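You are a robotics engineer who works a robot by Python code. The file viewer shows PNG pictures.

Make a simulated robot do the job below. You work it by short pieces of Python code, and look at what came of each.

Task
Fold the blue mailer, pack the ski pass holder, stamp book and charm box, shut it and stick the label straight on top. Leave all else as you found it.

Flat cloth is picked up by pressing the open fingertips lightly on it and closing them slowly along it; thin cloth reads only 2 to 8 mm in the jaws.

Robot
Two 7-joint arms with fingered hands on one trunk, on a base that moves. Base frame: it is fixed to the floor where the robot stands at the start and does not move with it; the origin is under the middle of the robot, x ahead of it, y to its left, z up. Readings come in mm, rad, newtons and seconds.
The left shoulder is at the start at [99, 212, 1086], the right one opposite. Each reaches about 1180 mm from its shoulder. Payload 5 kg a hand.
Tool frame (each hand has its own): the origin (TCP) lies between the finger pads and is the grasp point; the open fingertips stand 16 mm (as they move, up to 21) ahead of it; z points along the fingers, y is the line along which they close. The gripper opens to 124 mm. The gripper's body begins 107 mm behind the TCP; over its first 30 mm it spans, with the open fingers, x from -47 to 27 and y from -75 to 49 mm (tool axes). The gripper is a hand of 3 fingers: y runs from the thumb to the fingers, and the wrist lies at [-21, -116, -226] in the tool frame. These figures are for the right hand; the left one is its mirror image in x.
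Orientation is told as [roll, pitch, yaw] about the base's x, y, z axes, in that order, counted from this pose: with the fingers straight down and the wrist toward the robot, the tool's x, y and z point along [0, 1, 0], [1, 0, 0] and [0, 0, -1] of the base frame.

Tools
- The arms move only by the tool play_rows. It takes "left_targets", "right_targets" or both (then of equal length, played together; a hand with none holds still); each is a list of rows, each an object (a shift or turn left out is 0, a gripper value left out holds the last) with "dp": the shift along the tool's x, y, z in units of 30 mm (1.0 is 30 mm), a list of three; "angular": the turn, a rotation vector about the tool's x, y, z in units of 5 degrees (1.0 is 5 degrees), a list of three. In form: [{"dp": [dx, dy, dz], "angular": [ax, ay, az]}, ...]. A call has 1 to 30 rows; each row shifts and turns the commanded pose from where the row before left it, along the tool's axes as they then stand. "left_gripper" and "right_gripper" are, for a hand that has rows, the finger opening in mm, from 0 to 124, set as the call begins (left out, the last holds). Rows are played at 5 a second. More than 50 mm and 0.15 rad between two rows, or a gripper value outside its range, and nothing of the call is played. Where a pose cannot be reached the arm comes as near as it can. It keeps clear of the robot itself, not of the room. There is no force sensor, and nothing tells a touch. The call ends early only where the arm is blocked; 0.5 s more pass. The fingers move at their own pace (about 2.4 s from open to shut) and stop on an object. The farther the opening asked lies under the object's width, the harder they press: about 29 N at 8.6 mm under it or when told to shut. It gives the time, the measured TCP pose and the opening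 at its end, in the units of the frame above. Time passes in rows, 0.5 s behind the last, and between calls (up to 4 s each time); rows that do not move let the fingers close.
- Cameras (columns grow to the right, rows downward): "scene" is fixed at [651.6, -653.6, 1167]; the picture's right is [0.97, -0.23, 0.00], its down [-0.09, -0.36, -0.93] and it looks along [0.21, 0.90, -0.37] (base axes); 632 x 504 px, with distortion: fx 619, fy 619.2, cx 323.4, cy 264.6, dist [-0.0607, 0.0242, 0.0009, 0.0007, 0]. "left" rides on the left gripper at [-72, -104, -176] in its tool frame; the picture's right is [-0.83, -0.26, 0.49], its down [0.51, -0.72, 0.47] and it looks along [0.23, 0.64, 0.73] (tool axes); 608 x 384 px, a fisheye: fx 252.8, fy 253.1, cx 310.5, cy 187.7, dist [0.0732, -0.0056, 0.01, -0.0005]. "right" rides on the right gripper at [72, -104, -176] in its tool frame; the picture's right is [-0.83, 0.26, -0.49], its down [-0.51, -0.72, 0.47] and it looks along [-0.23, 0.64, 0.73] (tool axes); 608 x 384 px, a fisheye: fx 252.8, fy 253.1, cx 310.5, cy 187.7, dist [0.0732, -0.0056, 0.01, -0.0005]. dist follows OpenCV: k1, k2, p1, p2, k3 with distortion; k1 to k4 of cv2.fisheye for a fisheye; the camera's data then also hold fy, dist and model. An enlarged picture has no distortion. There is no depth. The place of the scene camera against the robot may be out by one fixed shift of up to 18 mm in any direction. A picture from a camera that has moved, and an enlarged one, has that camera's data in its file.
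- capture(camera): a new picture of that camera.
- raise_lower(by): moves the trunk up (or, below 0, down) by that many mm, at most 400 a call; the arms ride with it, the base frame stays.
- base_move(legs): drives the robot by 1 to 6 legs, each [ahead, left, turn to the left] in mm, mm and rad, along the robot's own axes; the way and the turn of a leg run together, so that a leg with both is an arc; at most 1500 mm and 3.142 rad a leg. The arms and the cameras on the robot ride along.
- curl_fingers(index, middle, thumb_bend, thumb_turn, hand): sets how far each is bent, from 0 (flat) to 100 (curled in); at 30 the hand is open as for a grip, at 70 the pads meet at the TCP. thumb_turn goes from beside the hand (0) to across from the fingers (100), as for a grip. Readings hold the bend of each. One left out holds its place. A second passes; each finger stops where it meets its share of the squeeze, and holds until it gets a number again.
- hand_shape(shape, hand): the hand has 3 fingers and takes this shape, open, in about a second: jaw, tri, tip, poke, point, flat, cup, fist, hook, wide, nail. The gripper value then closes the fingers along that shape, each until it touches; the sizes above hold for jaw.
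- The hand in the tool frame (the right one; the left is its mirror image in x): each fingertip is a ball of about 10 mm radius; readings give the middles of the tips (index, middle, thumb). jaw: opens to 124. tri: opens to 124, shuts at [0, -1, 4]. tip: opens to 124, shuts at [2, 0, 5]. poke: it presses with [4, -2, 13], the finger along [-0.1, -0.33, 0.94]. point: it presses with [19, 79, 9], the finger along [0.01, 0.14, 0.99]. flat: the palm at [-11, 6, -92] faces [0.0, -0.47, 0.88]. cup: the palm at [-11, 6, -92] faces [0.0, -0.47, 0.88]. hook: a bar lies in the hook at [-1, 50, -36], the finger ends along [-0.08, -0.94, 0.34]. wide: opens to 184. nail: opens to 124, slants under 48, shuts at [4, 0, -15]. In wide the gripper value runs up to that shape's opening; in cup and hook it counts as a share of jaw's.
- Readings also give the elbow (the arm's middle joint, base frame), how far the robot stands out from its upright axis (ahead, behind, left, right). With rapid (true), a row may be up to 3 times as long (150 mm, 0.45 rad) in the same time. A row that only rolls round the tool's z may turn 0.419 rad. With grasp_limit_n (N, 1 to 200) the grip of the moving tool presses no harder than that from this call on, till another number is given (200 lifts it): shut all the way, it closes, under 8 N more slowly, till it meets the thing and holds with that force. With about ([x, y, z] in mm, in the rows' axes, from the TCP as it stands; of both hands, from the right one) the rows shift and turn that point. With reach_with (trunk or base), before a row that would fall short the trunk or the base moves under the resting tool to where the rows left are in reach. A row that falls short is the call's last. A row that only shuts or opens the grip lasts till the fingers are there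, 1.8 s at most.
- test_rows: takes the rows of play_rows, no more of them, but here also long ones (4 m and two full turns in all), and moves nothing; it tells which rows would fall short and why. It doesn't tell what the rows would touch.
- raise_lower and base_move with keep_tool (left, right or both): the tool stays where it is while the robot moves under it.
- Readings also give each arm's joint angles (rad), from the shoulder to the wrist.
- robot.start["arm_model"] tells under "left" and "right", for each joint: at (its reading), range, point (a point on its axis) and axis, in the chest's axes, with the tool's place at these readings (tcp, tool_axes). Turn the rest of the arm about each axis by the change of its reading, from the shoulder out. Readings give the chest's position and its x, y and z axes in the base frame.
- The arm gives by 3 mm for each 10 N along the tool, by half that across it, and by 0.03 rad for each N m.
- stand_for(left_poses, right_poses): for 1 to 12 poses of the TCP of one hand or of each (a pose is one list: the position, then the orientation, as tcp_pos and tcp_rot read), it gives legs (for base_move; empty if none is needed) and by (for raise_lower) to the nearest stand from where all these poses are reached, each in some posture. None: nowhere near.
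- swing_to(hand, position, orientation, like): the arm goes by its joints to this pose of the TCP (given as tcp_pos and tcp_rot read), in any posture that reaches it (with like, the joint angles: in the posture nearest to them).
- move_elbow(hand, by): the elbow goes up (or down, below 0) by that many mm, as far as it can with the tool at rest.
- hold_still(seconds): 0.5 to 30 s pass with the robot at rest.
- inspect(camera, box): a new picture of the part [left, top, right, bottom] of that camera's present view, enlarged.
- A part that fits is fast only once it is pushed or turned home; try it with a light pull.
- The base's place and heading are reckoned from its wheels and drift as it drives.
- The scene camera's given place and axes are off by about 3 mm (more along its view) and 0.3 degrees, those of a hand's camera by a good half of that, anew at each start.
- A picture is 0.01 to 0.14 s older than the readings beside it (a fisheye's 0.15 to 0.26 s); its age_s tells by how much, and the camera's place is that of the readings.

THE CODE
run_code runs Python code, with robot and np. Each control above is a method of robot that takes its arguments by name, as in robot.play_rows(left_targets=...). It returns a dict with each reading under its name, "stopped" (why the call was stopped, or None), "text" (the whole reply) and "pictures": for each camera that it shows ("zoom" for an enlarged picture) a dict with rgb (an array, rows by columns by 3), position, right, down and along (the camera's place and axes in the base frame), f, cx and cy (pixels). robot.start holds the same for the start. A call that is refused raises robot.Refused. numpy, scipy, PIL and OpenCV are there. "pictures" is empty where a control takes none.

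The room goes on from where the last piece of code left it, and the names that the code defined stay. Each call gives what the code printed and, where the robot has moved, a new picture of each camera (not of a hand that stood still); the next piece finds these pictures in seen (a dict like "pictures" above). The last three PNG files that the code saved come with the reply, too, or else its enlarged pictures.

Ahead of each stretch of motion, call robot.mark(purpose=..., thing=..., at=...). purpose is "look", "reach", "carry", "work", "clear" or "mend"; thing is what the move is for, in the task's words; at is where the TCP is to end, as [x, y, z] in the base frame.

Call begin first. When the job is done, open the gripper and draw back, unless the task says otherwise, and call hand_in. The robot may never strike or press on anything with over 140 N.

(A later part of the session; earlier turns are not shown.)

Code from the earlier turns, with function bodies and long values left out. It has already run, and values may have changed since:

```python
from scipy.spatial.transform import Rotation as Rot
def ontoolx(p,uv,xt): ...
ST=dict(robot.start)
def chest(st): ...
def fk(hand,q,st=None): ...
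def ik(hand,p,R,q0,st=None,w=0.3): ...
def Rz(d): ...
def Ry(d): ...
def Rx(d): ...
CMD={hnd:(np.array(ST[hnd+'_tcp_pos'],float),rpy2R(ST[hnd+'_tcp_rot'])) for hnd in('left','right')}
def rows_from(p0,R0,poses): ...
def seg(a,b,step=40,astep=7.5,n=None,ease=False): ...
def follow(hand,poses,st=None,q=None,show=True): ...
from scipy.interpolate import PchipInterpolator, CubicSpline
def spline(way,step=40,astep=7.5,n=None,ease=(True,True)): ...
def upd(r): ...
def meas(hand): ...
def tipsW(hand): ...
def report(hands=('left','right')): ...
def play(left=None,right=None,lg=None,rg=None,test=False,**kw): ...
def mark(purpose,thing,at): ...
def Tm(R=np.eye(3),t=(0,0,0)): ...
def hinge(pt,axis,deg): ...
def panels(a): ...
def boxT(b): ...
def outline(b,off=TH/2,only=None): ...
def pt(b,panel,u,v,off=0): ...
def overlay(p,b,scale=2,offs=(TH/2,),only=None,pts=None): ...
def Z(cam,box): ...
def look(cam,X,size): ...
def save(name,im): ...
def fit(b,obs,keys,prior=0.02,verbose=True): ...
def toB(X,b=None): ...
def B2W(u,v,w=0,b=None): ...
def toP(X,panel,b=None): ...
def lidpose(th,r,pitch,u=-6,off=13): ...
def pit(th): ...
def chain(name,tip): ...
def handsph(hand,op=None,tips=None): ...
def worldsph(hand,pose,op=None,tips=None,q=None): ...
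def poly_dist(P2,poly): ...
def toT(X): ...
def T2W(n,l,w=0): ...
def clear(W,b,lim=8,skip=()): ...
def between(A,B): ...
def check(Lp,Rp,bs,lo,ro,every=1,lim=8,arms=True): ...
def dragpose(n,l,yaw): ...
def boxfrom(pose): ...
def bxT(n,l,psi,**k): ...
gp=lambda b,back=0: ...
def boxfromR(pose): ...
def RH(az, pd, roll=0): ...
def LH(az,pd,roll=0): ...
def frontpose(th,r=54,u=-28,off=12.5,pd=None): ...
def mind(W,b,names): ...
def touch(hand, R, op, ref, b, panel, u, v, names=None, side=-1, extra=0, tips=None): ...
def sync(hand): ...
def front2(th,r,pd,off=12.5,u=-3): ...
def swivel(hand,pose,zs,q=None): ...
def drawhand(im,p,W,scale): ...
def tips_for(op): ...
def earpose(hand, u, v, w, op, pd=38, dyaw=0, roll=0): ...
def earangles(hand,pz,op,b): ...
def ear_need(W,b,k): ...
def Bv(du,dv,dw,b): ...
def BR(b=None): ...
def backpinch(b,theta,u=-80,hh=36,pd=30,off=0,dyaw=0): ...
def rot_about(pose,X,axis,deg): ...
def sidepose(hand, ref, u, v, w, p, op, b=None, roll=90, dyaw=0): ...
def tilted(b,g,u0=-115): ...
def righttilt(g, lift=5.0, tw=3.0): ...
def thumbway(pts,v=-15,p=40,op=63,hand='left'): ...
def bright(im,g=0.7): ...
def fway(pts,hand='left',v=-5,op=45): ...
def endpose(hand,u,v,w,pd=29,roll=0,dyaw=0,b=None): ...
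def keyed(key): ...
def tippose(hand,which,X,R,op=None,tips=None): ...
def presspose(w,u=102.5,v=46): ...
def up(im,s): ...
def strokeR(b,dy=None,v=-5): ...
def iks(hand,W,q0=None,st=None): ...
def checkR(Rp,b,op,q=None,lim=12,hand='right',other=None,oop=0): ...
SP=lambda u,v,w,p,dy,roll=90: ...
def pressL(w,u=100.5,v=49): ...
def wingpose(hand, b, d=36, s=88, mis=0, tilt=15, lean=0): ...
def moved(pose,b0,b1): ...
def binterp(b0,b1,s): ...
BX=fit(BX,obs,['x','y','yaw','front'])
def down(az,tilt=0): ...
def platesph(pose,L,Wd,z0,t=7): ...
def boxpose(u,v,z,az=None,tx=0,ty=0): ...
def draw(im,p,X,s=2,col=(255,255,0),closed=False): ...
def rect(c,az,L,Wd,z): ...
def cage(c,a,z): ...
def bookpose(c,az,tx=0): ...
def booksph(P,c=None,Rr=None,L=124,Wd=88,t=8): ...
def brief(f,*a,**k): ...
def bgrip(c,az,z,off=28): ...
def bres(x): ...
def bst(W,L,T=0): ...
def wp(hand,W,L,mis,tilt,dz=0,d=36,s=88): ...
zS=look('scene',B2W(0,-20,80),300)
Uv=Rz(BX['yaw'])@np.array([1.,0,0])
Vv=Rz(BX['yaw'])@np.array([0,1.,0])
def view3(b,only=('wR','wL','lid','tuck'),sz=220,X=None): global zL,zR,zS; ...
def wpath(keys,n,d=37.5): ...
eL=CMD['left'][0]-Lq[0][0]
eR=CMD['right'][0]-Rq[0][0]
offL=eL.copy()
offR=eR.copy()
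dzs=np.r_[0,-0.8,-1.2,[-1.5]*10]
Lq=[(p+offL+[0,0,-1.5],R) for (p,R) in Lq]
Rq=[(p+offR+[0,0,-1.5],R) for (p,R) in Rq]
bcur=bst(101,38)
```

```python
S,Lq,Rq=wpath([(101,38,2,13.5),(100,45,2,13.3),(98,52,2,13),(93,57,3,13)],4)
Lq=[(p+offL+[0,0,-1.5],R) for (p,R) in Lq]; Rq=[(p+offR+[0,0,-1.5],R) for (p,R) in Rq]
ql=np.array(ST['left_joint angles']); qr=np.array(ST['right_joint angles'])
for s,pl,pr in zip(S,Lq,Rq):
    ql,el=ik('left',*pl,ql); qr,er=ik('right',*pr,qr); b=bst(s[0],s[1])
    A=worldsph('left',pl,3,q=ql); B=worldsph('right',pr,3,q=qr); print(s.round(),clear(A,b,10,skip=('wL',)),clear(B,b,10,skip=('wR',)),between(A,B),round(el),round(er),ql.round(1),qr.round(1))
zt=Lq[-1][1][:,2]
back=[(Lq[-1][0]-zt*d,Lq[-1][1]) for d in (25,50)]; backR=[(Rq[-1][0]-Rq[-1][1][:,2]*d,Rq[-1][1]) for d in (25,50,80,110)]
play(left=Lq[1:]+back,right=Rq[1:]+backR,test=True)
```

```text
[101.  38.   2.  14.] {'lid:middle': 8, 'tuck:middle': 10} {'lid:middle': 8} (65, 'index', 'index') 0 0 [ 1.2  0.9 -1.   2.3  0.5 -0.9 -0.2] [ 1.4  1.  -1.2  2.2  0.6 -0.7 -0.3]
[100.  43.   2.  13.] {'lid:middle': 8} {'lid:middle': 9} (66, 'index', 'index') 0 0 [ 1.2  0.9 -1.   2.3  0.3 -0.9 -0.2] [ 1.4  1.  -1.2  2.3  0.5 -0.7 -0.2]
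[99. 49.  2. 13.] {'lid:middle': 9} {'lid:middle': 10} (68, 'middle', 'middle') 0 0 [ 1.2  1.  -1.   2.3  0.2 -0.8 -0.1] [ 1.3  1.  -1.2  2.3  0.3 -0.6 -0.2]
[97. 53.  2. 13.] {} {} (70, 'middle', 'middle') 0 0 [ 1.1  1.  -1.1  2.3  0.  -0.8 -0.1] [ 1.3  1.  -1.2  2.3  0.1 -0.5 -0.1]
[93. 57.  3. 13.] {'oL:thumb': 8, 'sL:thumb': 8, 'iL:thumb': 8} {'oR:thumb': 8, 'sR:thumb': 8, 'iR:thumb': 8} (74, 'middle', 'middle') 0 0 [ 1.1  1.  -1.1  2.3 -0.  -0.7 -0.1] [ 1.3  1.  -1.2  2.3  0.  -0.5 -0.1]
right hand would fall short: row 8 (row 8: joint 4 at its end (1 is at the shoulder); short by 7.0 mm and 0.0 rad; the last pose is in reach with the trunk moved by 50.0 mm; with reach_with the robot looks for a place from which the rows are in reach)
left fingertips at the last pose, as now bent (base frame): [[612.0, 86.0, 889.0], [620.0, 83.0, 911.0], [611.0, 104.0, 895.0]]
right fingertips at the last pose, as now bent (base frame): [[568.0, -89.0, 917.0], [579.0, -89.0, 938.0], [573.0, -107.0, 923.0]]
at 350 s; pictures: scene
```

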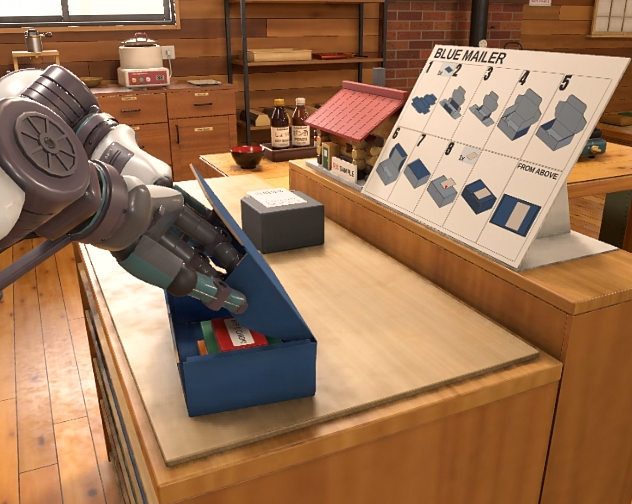

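```python
mark('work','mailer lid',Lq[-1][0])
play(left=Lq[1:],right=Rq[1:])
zS0=look('scene',B2W(0,-20,80),300)
print(meas('left')[0]-CMD['left'][0],meas('right')[0]-CMD['right'][0])
mark('clear','mailer lid wings',Lq[-1][0])
play(left=[CMD['left']]*4,right=[CMD['right']]*4,lg=24,rg=24,grasp_limit_n=200)
report()
bcur=bst(90,57); view3(bcur,X=B2W(0,-10,70))
for hd in('left','right'): print(hd,toB(tipsW(hd)).round(1).tolist())
```

```text
[-0.9 -1.7  0.6] [-0.2  1.7  2.6]
left tcp [653.7  96.7 875.7] err [-0.8 -0.3 -0.8] roterr [-0.1 -0.3  0.3] open 24.0 wide bend [62.0, 63.0, 62.0, 100.0] 
   tips [[-8.0, 20.6, 5.2], [16.5, 20.7, 5.0], [0.3, -22.4, 4.5]] elbow [246.4, 588.6, 962.9] q [1.037, 0.962, -1.009, 2.325, -0.023, -0.71, -0.195]
right tcp [668.7 -88.5 877. ] err [0.6 1.8 0.5] roterr [ 0. -0.  0.] open 25.3 wide bend [63.0, 63.0, 62.0, 100.0] 
   tips [[10.1, 21.1, 4.9], [-15.0, 20.7, 3.7], [-0.1, -23.7, 3.0]] elbow [259.5, -604.0, 1000.0] q [1.169, 1.021, -1.11, 2.26, 0.133, -0.499, -0.281]
t 353.3 stopped None chest [60.6, 1.1, 1220.2]
left [[72.2, 20.6, 78.2], [74.7, 10.2, 100.3], [115.8, 20.6, 82.3]]
right [[-70.5, 21.3, 77.7], [-73.4, 11.5, 100.7], [-116.0, 21.5, 84.0]]
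at 353 s; pictures: scene, right, left, a.png, b.png, c.png
```

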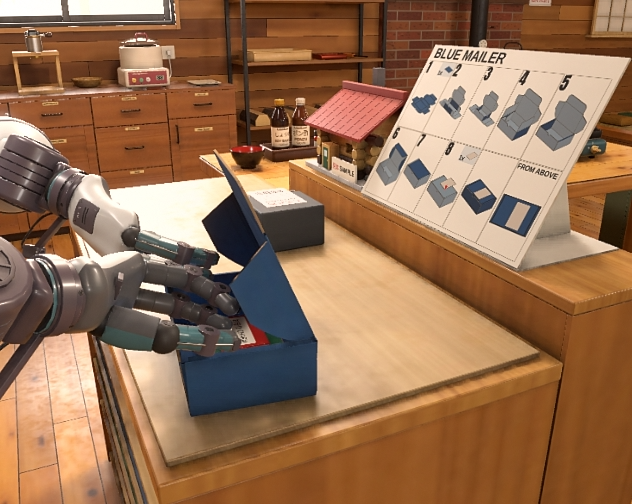

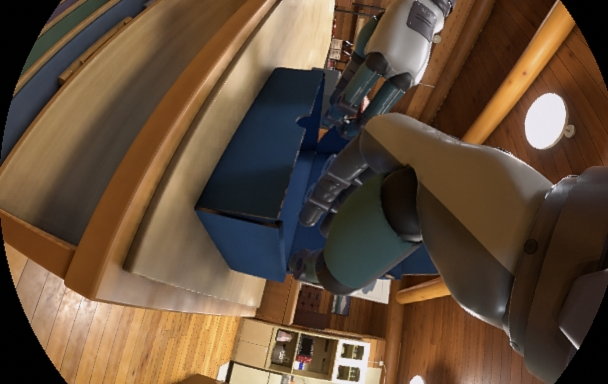

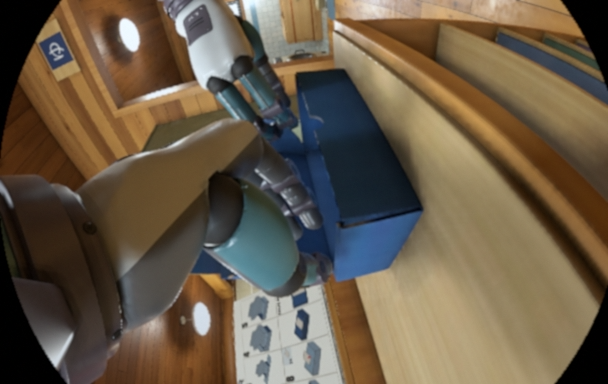

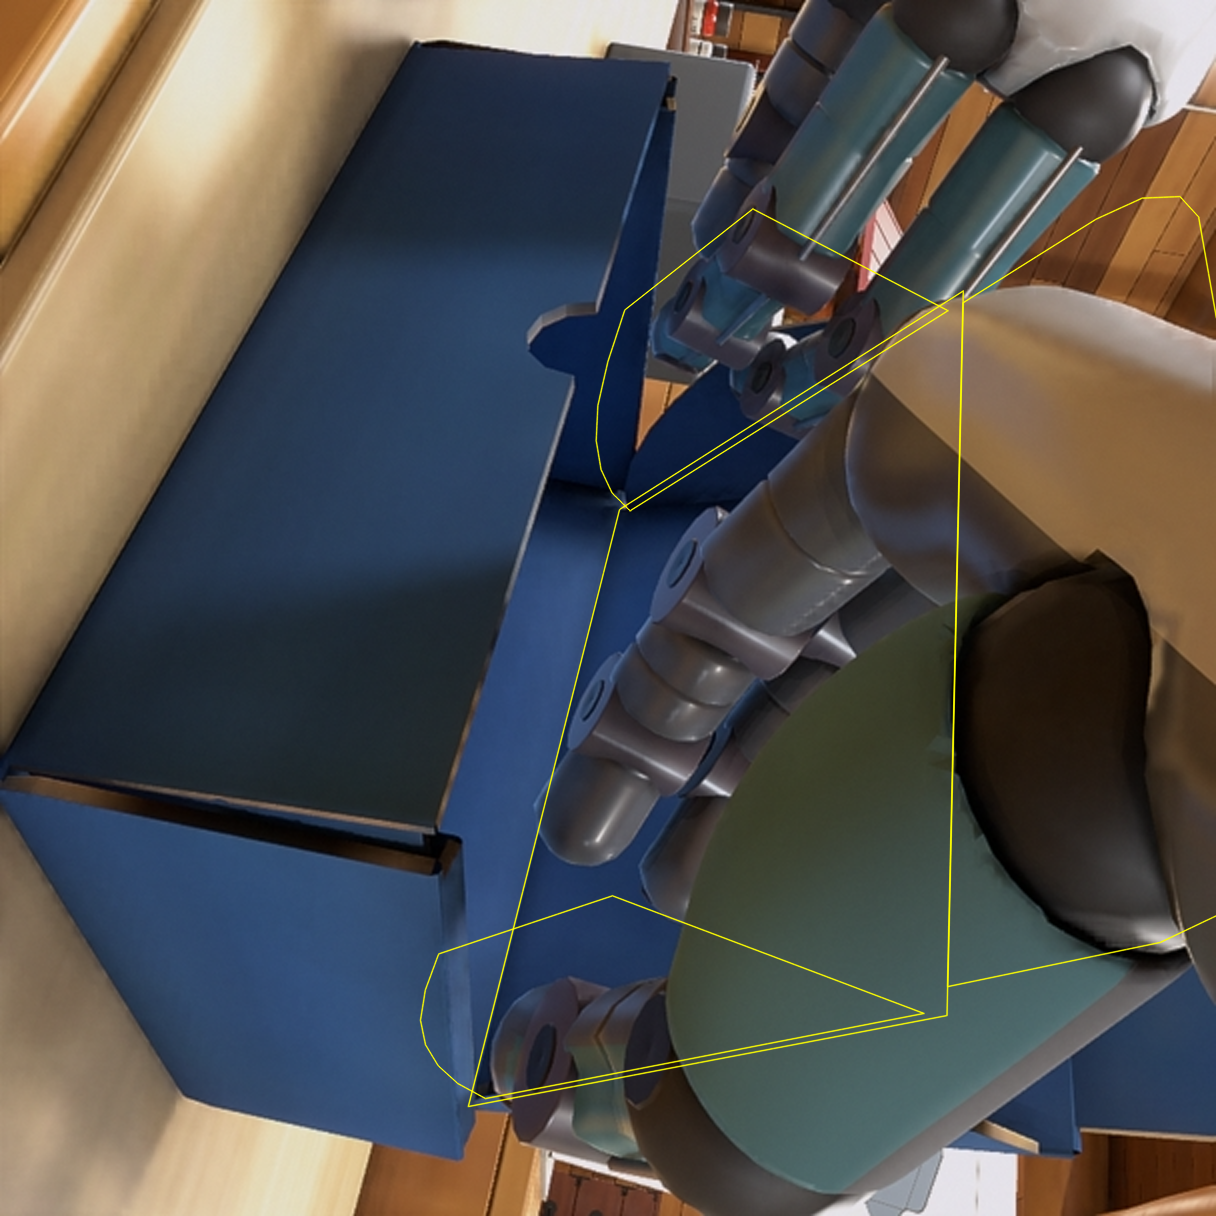

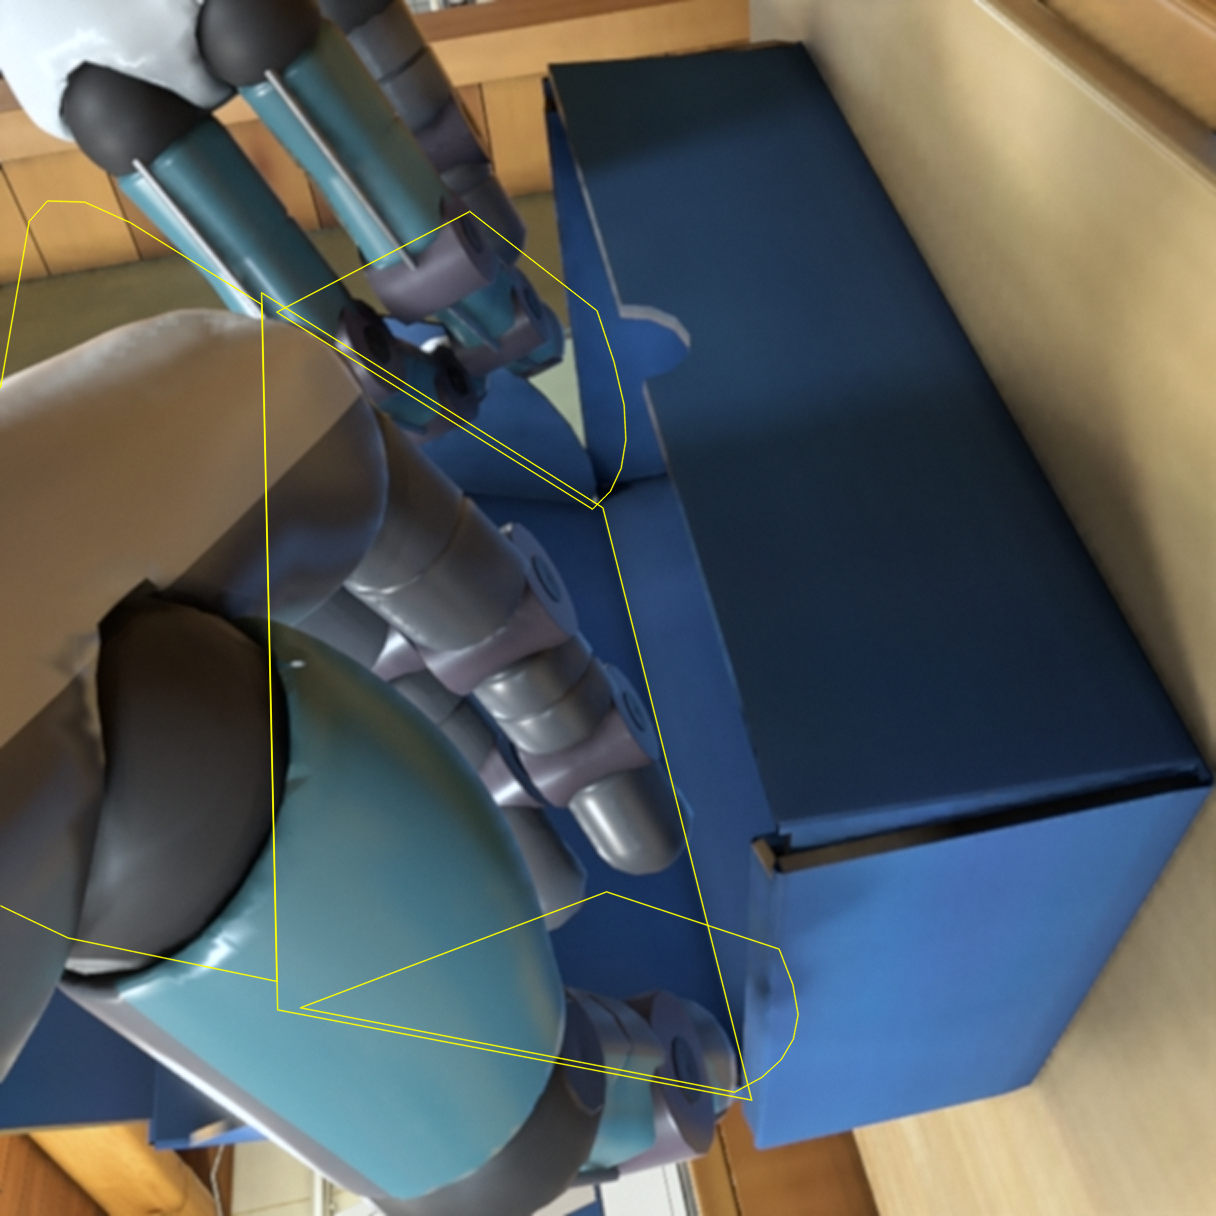

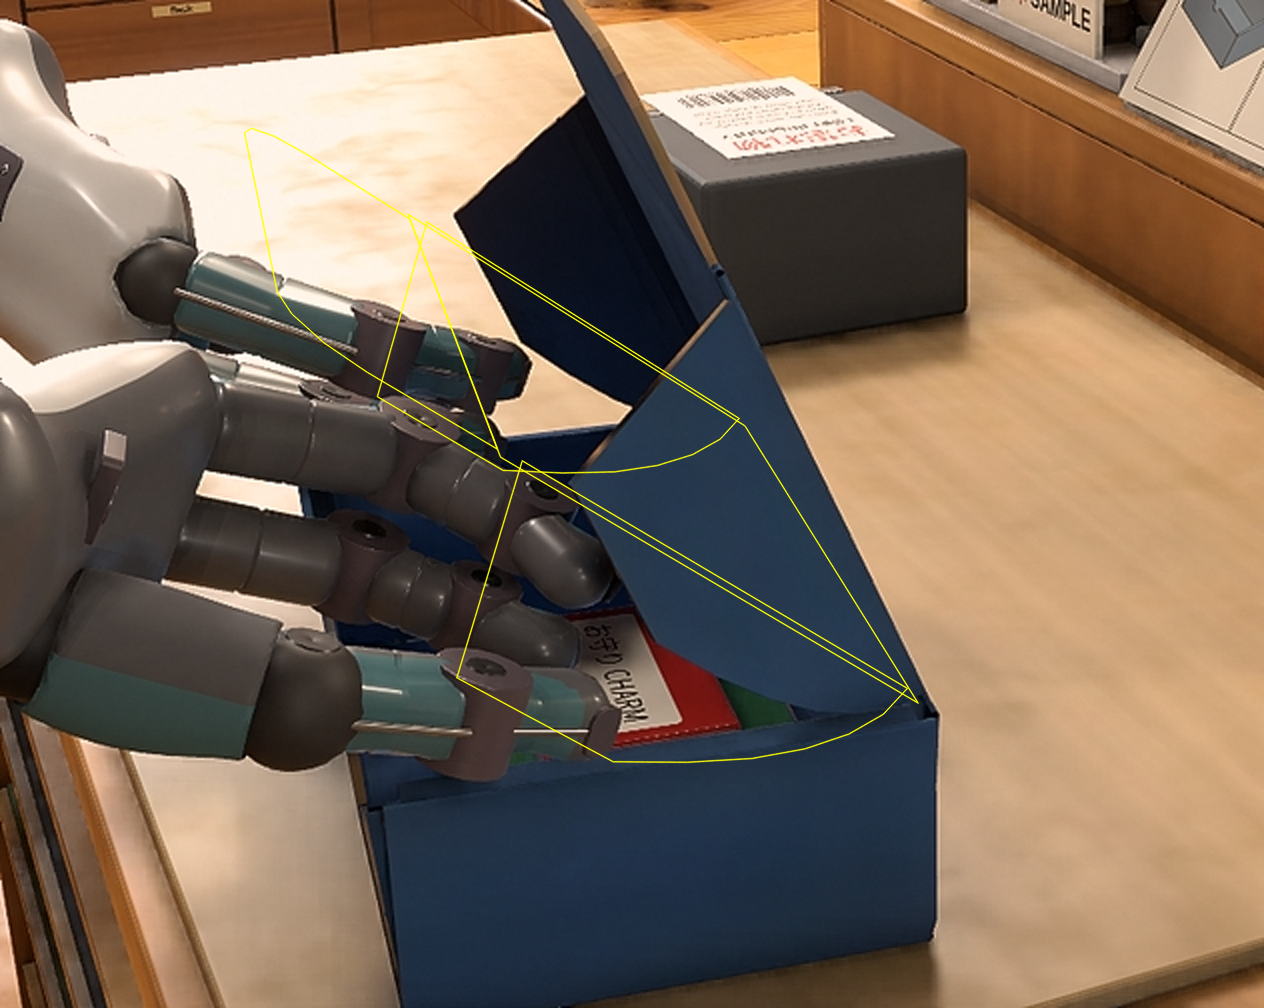

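```python
obs=[(zS,'lid',-97.5,-258,-1,(722,268)),(zS,'wR',-151,-233.5,-1,(572,485)),(zS,'wR',-151,-187,-1,(657,641)),(zS,'wL',151,-233.5,1,(454,215)),(zS,'wL',151,-187,1,(520,342)),
(zS,'oR',-171.5,-67.7,-1,(938,718)),(zS,'oR',-108,-67.7,-1,(934,936)),(zS,'oR',-171.5,67.7,-1,(384,812)),(zS,'back',105,-129,-1,(745,415))]
bf=fit(dict(BX,lid=28,wL=55,wR=55),obs[:-1],['x','y','lid','wL','wR'])
save('c.png',overlay(zS,bf)); save('a.png',overlay(zS0,bst(93,57)))
```

```text
{'x': 688.1, 'y': 4.6, 'lid': 29.6, 'wL': 76.2, 'wR': 82.0} res [2.1 0.6 0.3 0.6 1.6 1.6 0.1 1.7]
at 353 s; pictures: c.png, a.png
```

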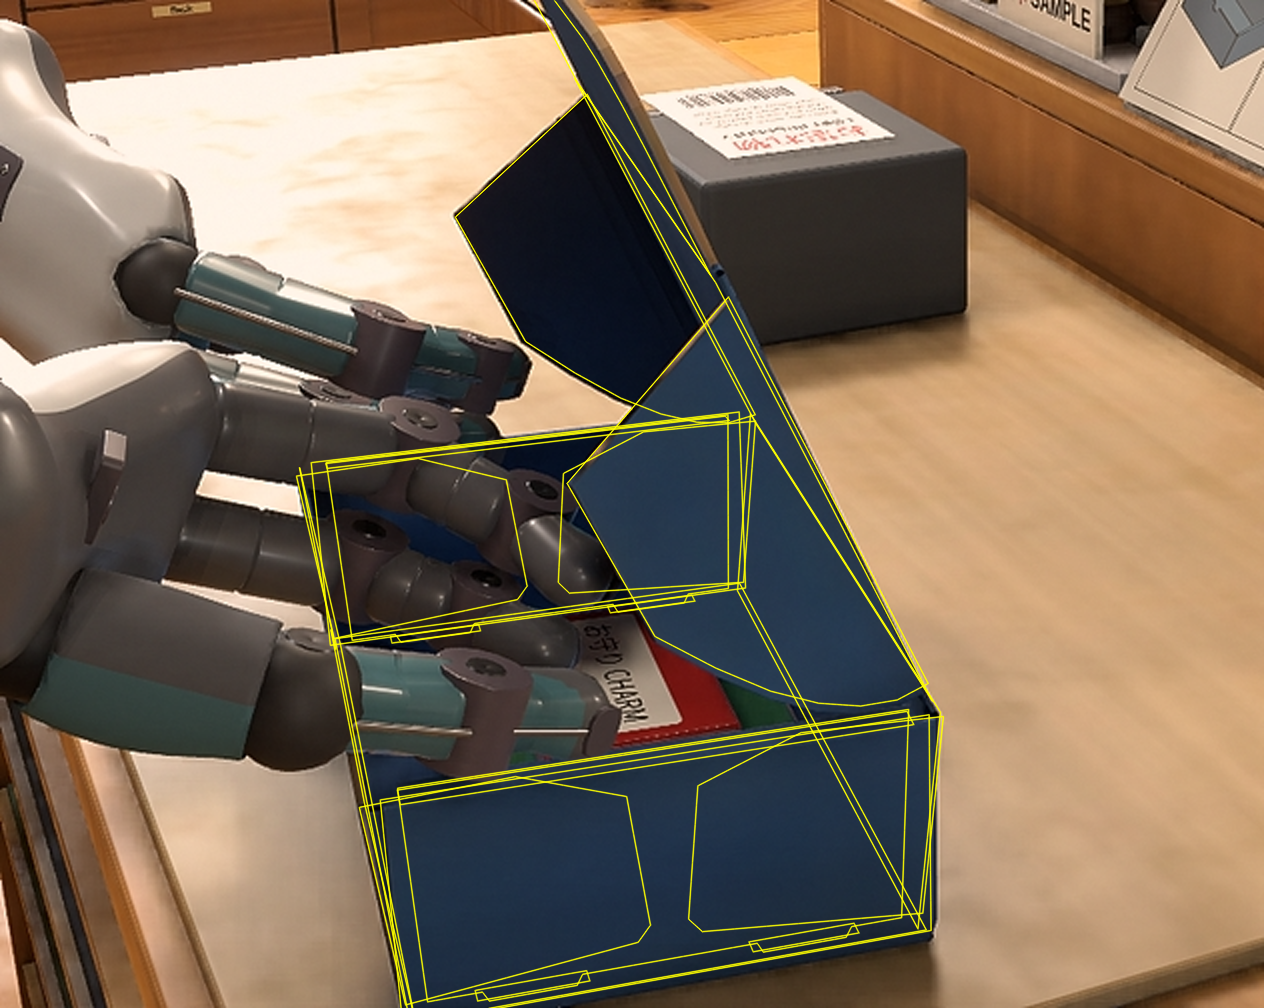

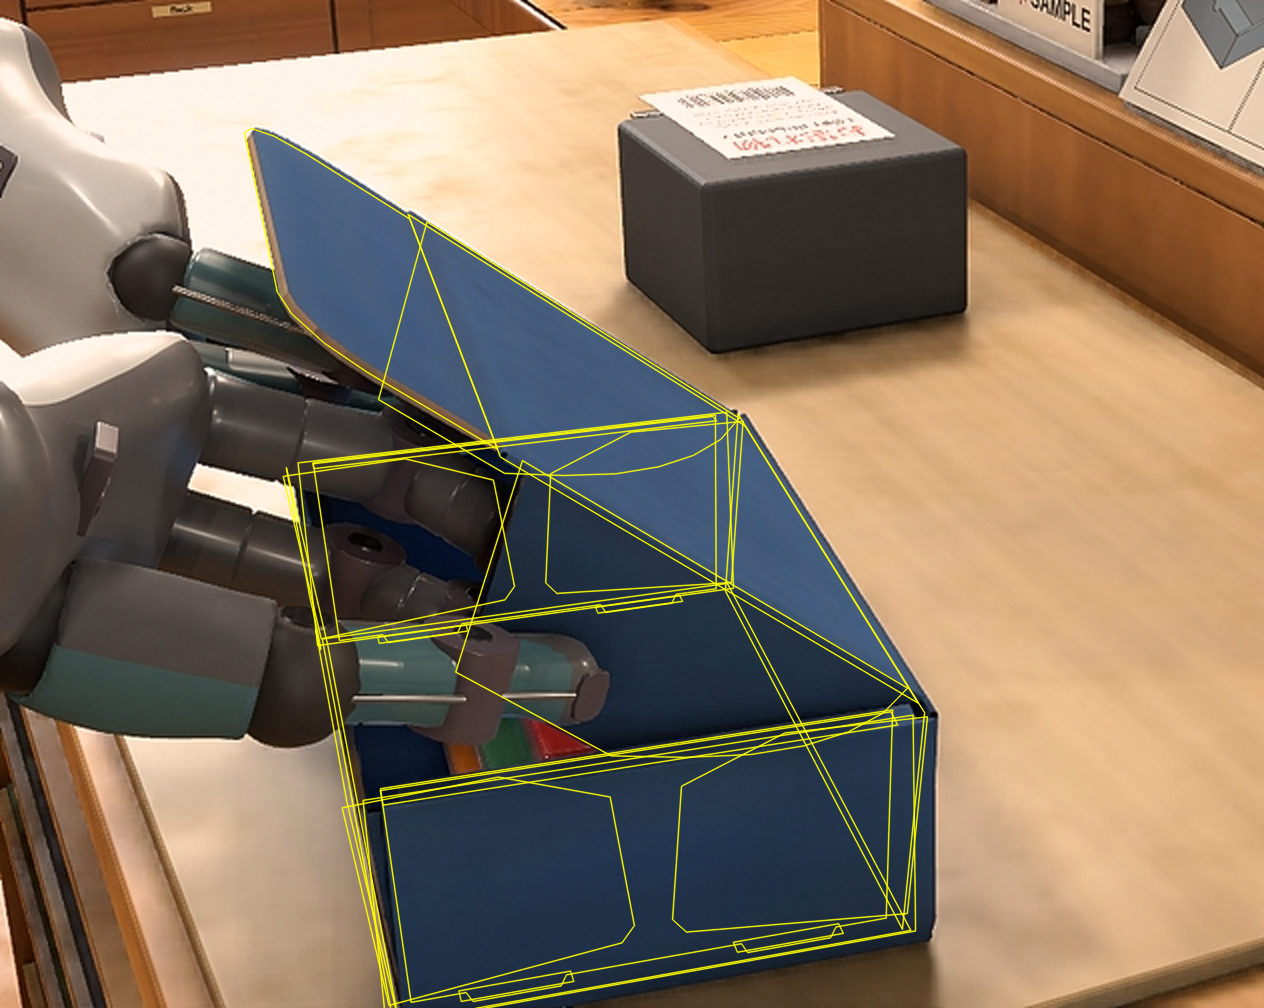

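```python
za=look('scene',B2W(-100,-50,68),70); save('a.png',up(za['rgb'],2))
zb=look('right',B2W(100,-50,68),64); save('b.png',bright(up(zb['rgb'],2)) if 'bright' in globals() else up(zb['rgb'],2))
zc_=look('left',B2W(-100,-50,68),64); save('c.png',bright(up(zc_['rgb'],2)))
```

```text
at 353 s; pictures: a.png, b.png, c.png
```

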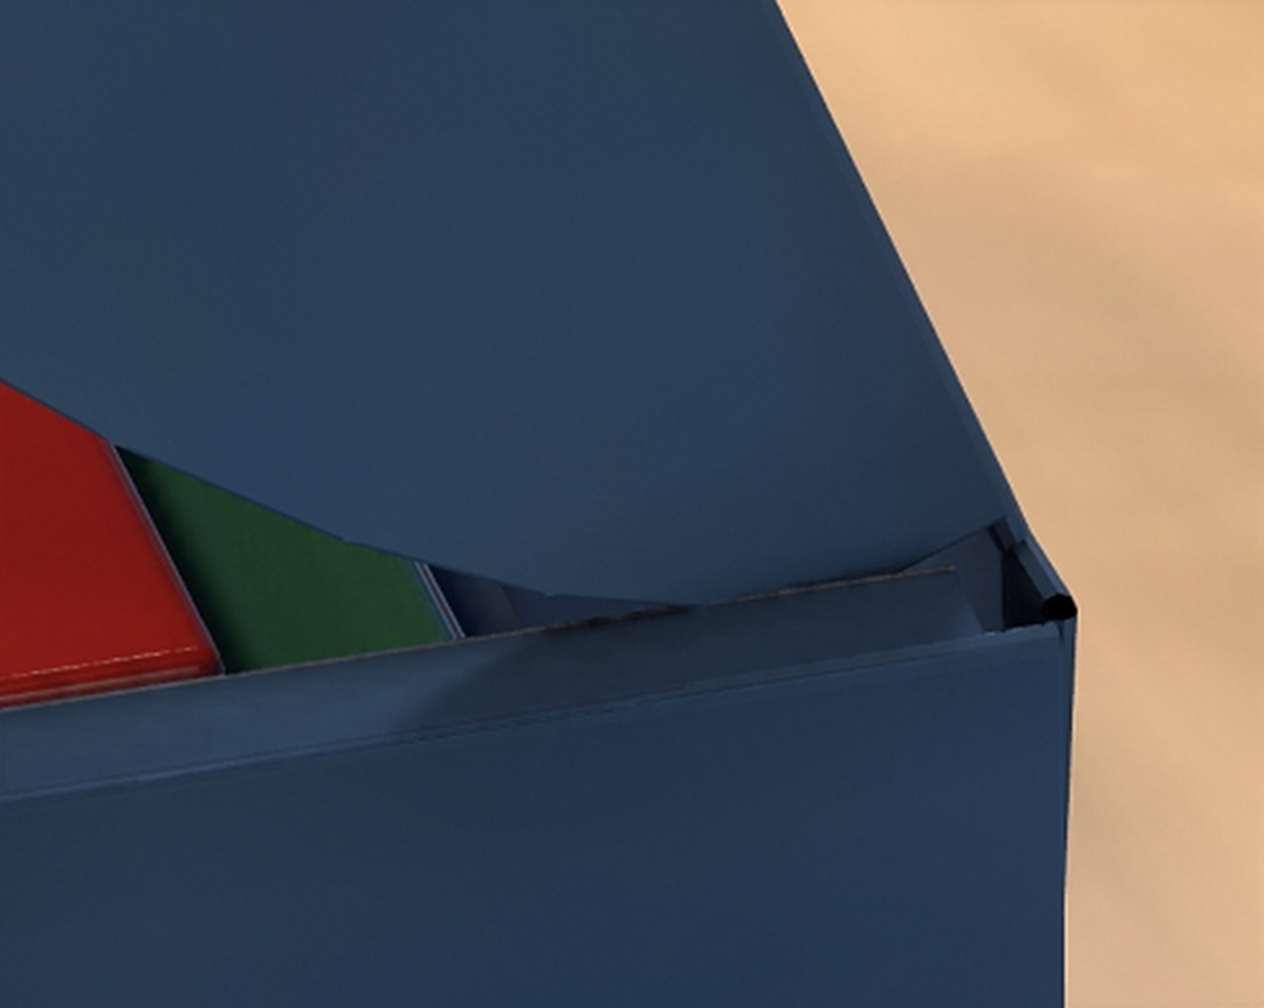

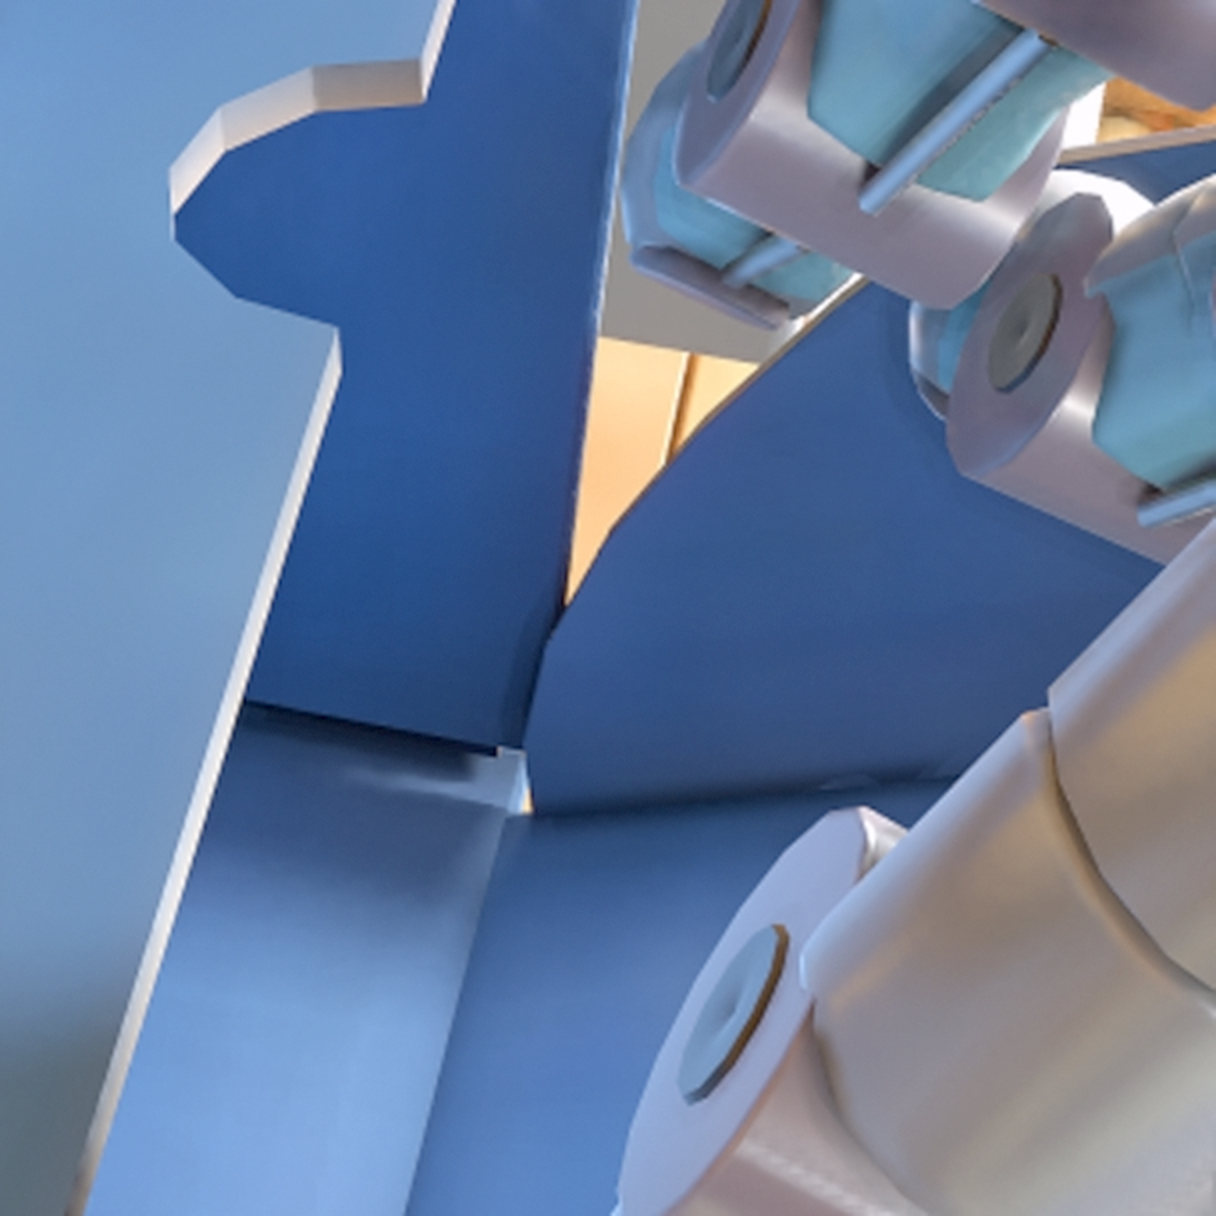

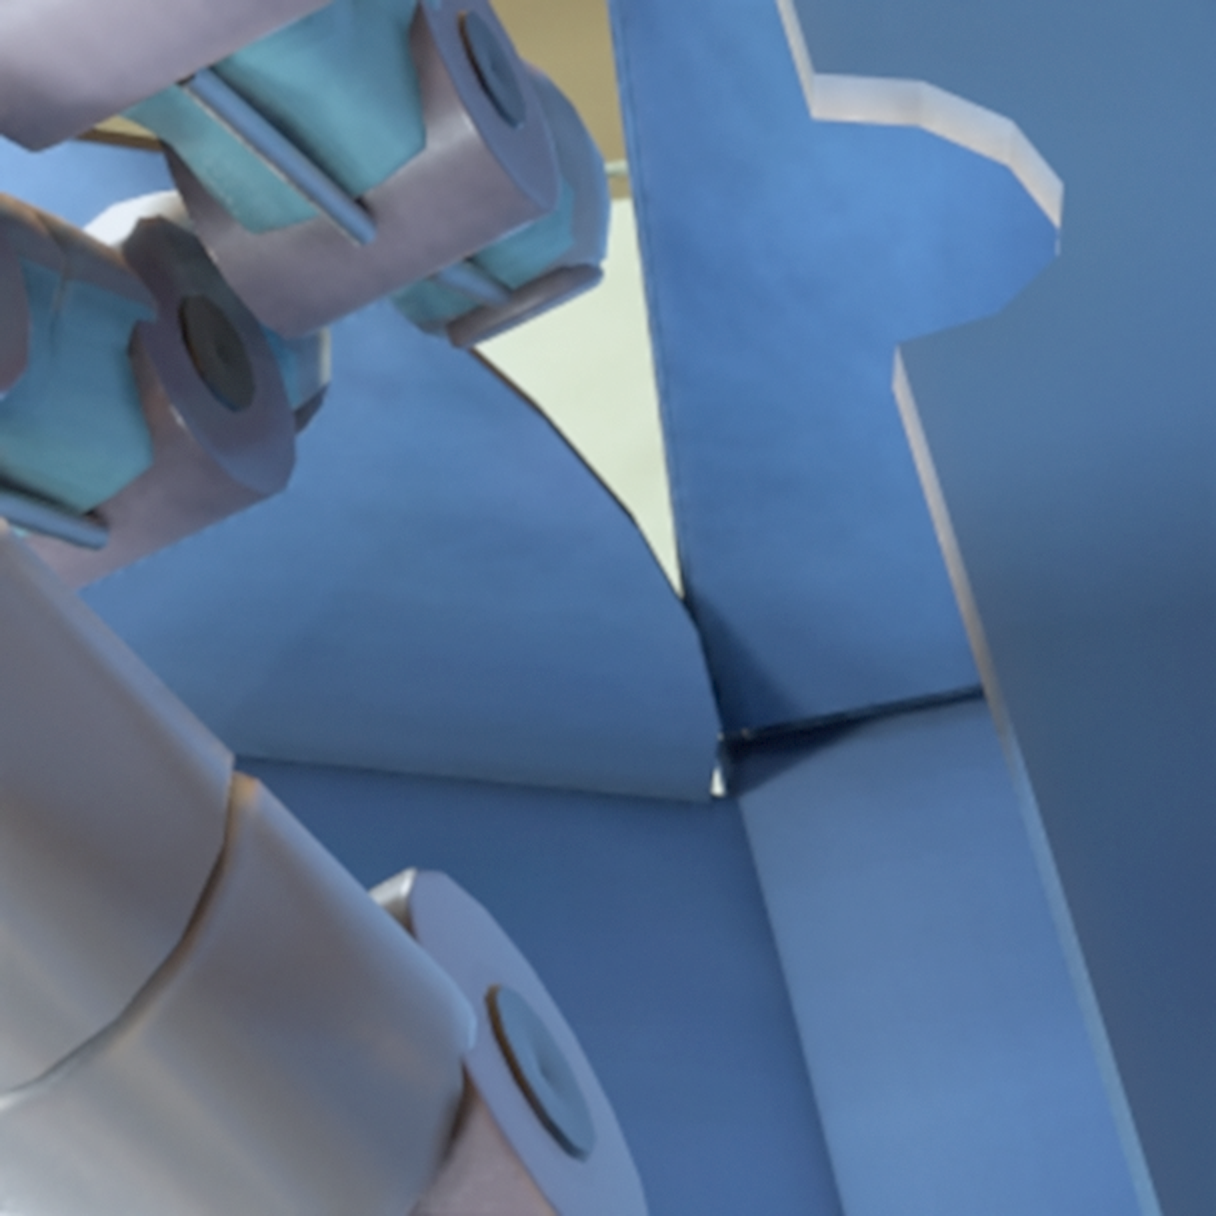

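```python
BX['x']=686.0; BX['y']=5.2
def wp2(hand,W,L,mis,tilt,d=38,s=86):
    return wingpose(hand,dict(BX,wL=W,wR=W,lid=L),d=d,s=s,mis=mis,tilt=tilt)
b0=dict(BX,lid=29.6,wL=77,wR=81)
GL=wp2('left',77,29.6,8,27); GR=wp2('right',81,29.6,6,27)
def appr(hand,G,sg):
    P=CMD[hand]; mid=(P[0]+sg*Uv*9+Vv*4+[0,0,8],P[1])
    return [mid]+spline([mid,(G[0]-G[1][:,2]*16,G[1]),G],step=18,astep=6,ease=(False,True),n=4)
AL=appr('left',GL,1); AR=appr('right',GR,-1)
ql=np.array(ST['left_joint angles']); qr=np.array(ST['right_joint angles'])
def chk2(Lq,Rq,bs,lo,ro,skipL=(),skipR=(),lim=10,q=None):
    ql,qr=q or (np.array(ST['left_joint angles']),np.array(ST['right_joint angles']))
    g=lambda x,i:(x[min(i,len(x)-1)] if isinstance(x,list) else x)
    for i in range(max(len(Lq),len(Rq))):
        pl,pr=g(Lq,i),g(Rq,i); ql,el=ik('left',*pl,ql); qr,er=ik('right',*pr,qr); b=g(bs,i)
        A=worldsph('left',pl,g(lo,i),q=ql); B=worldsph('right',pr,g(ro,i),q=qr)
        print(i,'L',clear(A,b,lim,skip=skipL),'R',clear(B,b,lim,skip=skipR),between(A,B),('ERR %.0f %.0f'%(el,er) if max(el,er)>1 else ''))
    print('ql',ql.round(2).tolist(),'qr',qr.round(2).tolist()); return ql,qr
q=chk2(AL,AR,b0,[30,40,44],[30,40,44])
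K=[(79,29.6,7,27),(90,30.5,4,27),(98,33,2,27),(99,39,2,27),(98,46,2,27),(94,52,3,27),(91,55,3,27)]
q=chk2([wp2('left',*k) for k in K],[wp2('right',*k) for k in K],[dict(BX,wL=k[0],wR=k[0],lid=k[1]) for k in K],3,3,('wL',),('wR',),q=q,lim=14)
```

```text
0 L {} R {} (70, 'middle', 'middle') 
1 L {} R {} (66, 'middle', 'middle') 
2 L {} R {} (64, 'middle', 'middle') 
3 L {} R {} (64, 'middle', 'middle') 
4 L {} R {} (63, 'middle', 'middle') 
ql [1.23, 0.97, -0.91, 2.26, 0.79, -0.82, -0.69] qr [1.36, 1.0, -1.04, 2.19, 0.98, -0.69, -0.86]
0 L {'lid:middle': 13} R {'lid:middle': 13} (94, 'middle', 'middle') 
1 L {'lid:middle': 12} R {'lid:middle': 12} (78, 'middle', 'middle') 
2 L {'lid:middle': 11} R {'lid:middle': 11} (65, 'middle', 'middle') 
3 L {'lid:middle': 11} R {'lid:middle': 11} (62, 'index', 'index') 
4 L {'lid:middle': 11} R {'lid:middle': 11} (65, 'middle', 'middle') 
5 L {'lid:middle': 12} R {'lid:middle': 12} (72, 'middle', 'middle') 
6 L {'lid:middle': 12, 'oL:thumb': 12, 'sL:index': 11, 'sL:thumb': 12, 'iL:index': 11, 'iL:thumb': 12} R {'lid:middle': 12, 'oR:thumb': 12, 'sR:index': 12, 'sR:thumb': 12, 'iR:index': 12, 'iR:thumb': 12} (77, 'middle', 'middle') 
ql [0.98, 0.96, -1.04, 2.31, -0.37, -0.65, -0.1] qr [1.09, 1.02, -1.11, 2.25, -0.33, -0.43, -0.07]
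at 353 s; pictures: none, as the robot has not moved
```

```python
def Rbox(b=None): return Rz((b or BX)['yaw'])
def rotv(ax,deg): return Rot.from_rotvec(np.array(ax,float)*np.radians(deg)).as_matrix()
def Rtuck(gz,roll=0,yaw=0):
    # right hand: y=+U, z down pitched gz toward -V; roll raises the thumb; yaw turns the thumb away from the robot
    R=np.c_[[0,1.,0],[1.,0,0],[0,0,-1.]]
    return Rbox()@rotv([0,0,1],yaw)@rotv([1,0,0],-gz)@rotv([0,1,0],roll)@R
print(Rbox().T@Rtuck(20),Rbox().T@Rtuck(0,15,0),Rbox().T@Rtuck(0,0,20))
def tk(T,L,gz,r,roll=0,yaw=0,U=10,op=90,gap=0):
    b=dict(BX,wL=90,wR=90,lid=L,tuck=T); M=pt(b,'tuck',U,-258-r,-(11.4+gap))
    return tippose('right',1,M,Rtuck(gz,roll,yaw),op=op),b
def inpanel(b,panel,X):
    Ti=np.linalg.inv(boxT(b)@panels(b)[panel][0]); return np.atleast_2d(X)@Ti[:3,:3].T+Ti[:3,3]
KT=[(0,53,-5,50,6,0),(7,51,-2,50,7,0),(25,52,13,48,9,0),(45,53,30,46.5,12,2),(60,54,36,44.5,15,6),(75,56,30,40.5,20,12),(90,59,20,35.5,22,18),(102,63,14,31.3,21,22),(104,70,12,29.4,19,24),(101,78,10,28.4,17,25)]
qr=np.array(q[1])
for k in KT:
    P,b=tk(*k); Tw=tips_for(90)@P[1].T+P[0]; qr,e=ik('right',*P,qr)
    It=inpanel(b,'tuck',Tw[0])[0]; Th=inpanel(b,'lid',Tw[2])[0]
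    print(k,'M',toB(Tw[1]).round().tolist(),'index r,h',round(-258-It[1],1),round(-It[2]-1.4,1),'thumb U,s,h',round(Th[0]),round(-129-Th[1]),round(-Th[2]-12.4),clear(worldsph('right',P,90,q=qr),b,8),qr.round(1),round(e))
```

```text
[[-0.   1.   0. ]
 [ 0.9 -0.  -0.3]
 [-0.3  0.  -0.9]] [[-0.   1.  -0.3]
 [ 1.   0.   0. ]
 [ 0.  -0.3 -1. ]] [[-0.3  0.9  0. ]
 [ 0.9  0.3  0. ]
 [ 0.   0.  -1. ]]
(0, 53, -5, 50, 6, 0) M [[10.0, 51.0, 193.0]] index r,h 69.8 -4.8 thumb U,s,h -100 200 0 {'tuck:index': 0, 'tuck:middle': 0} [ 1.7  0.7 -1.   1.9  1.7 -1.5 -0.5] 0
(7, 51, -2, 50, 7, 0) M [[10.0, 51.0, 194.0]] index r,h 70.3 -4.0 thumb U,s,h -99 202 -7 {'tuck:index': 1, 'tuck:middle': 0} [ 1.7  0.7 -1.   1.9  1.7 -1.5 -0.5] 0
(25, 52, 13, 48, 9, 0) M [[10.0, 62.0, 179.0]] index r,h 69.3 -2.6 thumb U,s,h -99 202 -25 {'tuck:index': -1, 'tuck:middle': -1} [ 1.7  0.8 -1.1  2.1  1.4 -1.4 -0.4] 0
(45, 53, 30, 46.5, 12, 2) M [[10.0, 69.0, 160.0]] index r,h 68.6 -1.0 thumb U,s,h -99 196 -43 {'tuck:index': -1, 'tuck:middle': -1} [ 1.6  0.8 -1.1  2.3  1.  -1.3 -0.4] 0
(60, 54, 36, 44.5, 15, 6) M [[10.0, 69.0, 146.0]] index r,h 68.0 3.0 thumb U,s,h -99 186 -47 {'tuck:index': -1, 'tuck:middle': 0} [ 1.5  0.8 -1.1  2.4  0.9 -1.3 -0.4] 0
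(75, 56, 30, 40.5, 20, 12) M [[10.0, 66.0, 132.0]] index r,h 64.6 12.5 thumb U,s,h -98 176 -36 {'tuck:index': 4, 'tuck:middle': -1} [ 1.6  0.8 -1.1  2.3  1.  -1.3 -0.6] 0
(90, 59, 20, 35.5, 22, 18) M [[10.0, 61.0, 119.0]] index r,h 55.0 23.0 thumb U,s,h -96 159 -18 {'tuck:middle': 0} [ 1.6  0.7 -1.1  2.1  1.2 -1.4 -0.7] 0
(102, 63, 14, 31.3, 21, 22) M [[10.0, 57.0, 108.0]] index r,h 44.2 28.8 thumb U,s,h -95 141 -7 {'lid:thumb': 1, 'tuck:middle': 0, 'tuck:thumb': 1, 'wR:thumb': 6} [ 1.6  0.7 -1.1  2.   1.3 -1.5 -0.8] 0
(104, 70, 12, 29.4, 19, 24) M [[10.0, 61.0, 93.0]] index r,h 38.3 30.6 thumb U,s,h -94 129 -4 {'lid:thumb': -4, 'tuck:middle': 0, 'tuck:thumb': -4, 'wR:thumb': -2} [ 1.6  0.7 -1.1  2.   1.4 -1.5 -0.9] 0
(101, 78, 10, 28.4, 17, 25) M [[10.0, 65.0, 76.0]] index r,h 34.7 31.3 thumb U,s,h -94 121 -6 {'front:index': 8, 'front:middle': 3, 'lid:thumb': -6, 'tuck:middle': -1, 'tuck:thumb': -1, 'wR:thumb': -5} [ 1.6  0.7 -1.1  2.   1.4 -1.5 -0.9] 0
at 353 s; pictures: none, as the robot has not moved
```

```python
mark('mend','mailer lid wings',GL[0])
play(left=AL+[AL[-1]],right=AR+[AR[-1]],lg=42,rg=42)
report()
view3(b0,X=B2W(0,-10,100))
```

```text
left tcp [677.4 111.9 917. ] err [ 0.2  1.2 -0.7] roterr [-0.2  0.1  0. ] open 39.4 wide bend [56.0, 57.0, 58.0, 100.0] 
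   tips [[-8.1, 29.5, 4.6], [16.3, 30.0, 5.4], [1.3, -31.1, 3.9]] elbow [296.4, 602.1, 1033.4] q [1.342, 1.018, -1.04, 2.26, 0.766, -0.766, -0.616]
right tcp [694.1 -97.4 918.1] err [1.1 0.3 0.6] roterr [ 0.1 -0.  -0. ] open 43.5 wide bend [57.0, 57.0, 55.0, 100.0] 
   tips [[8.4, 30.4, 5.7], [-14.4, 29.4, 4.2], [0.2, -32.0, 3.7]] elbow [318.8, -606.2, 1083.7] q [1.569, 1.044, -1.281, 2.183, 0.946, -0.593, -0.745]
t 355.0 stopped None chest [60.6, 0.5, 1219.2]
at 355 s; pictures: scene, right, left, a.png, b.png, c.png
```

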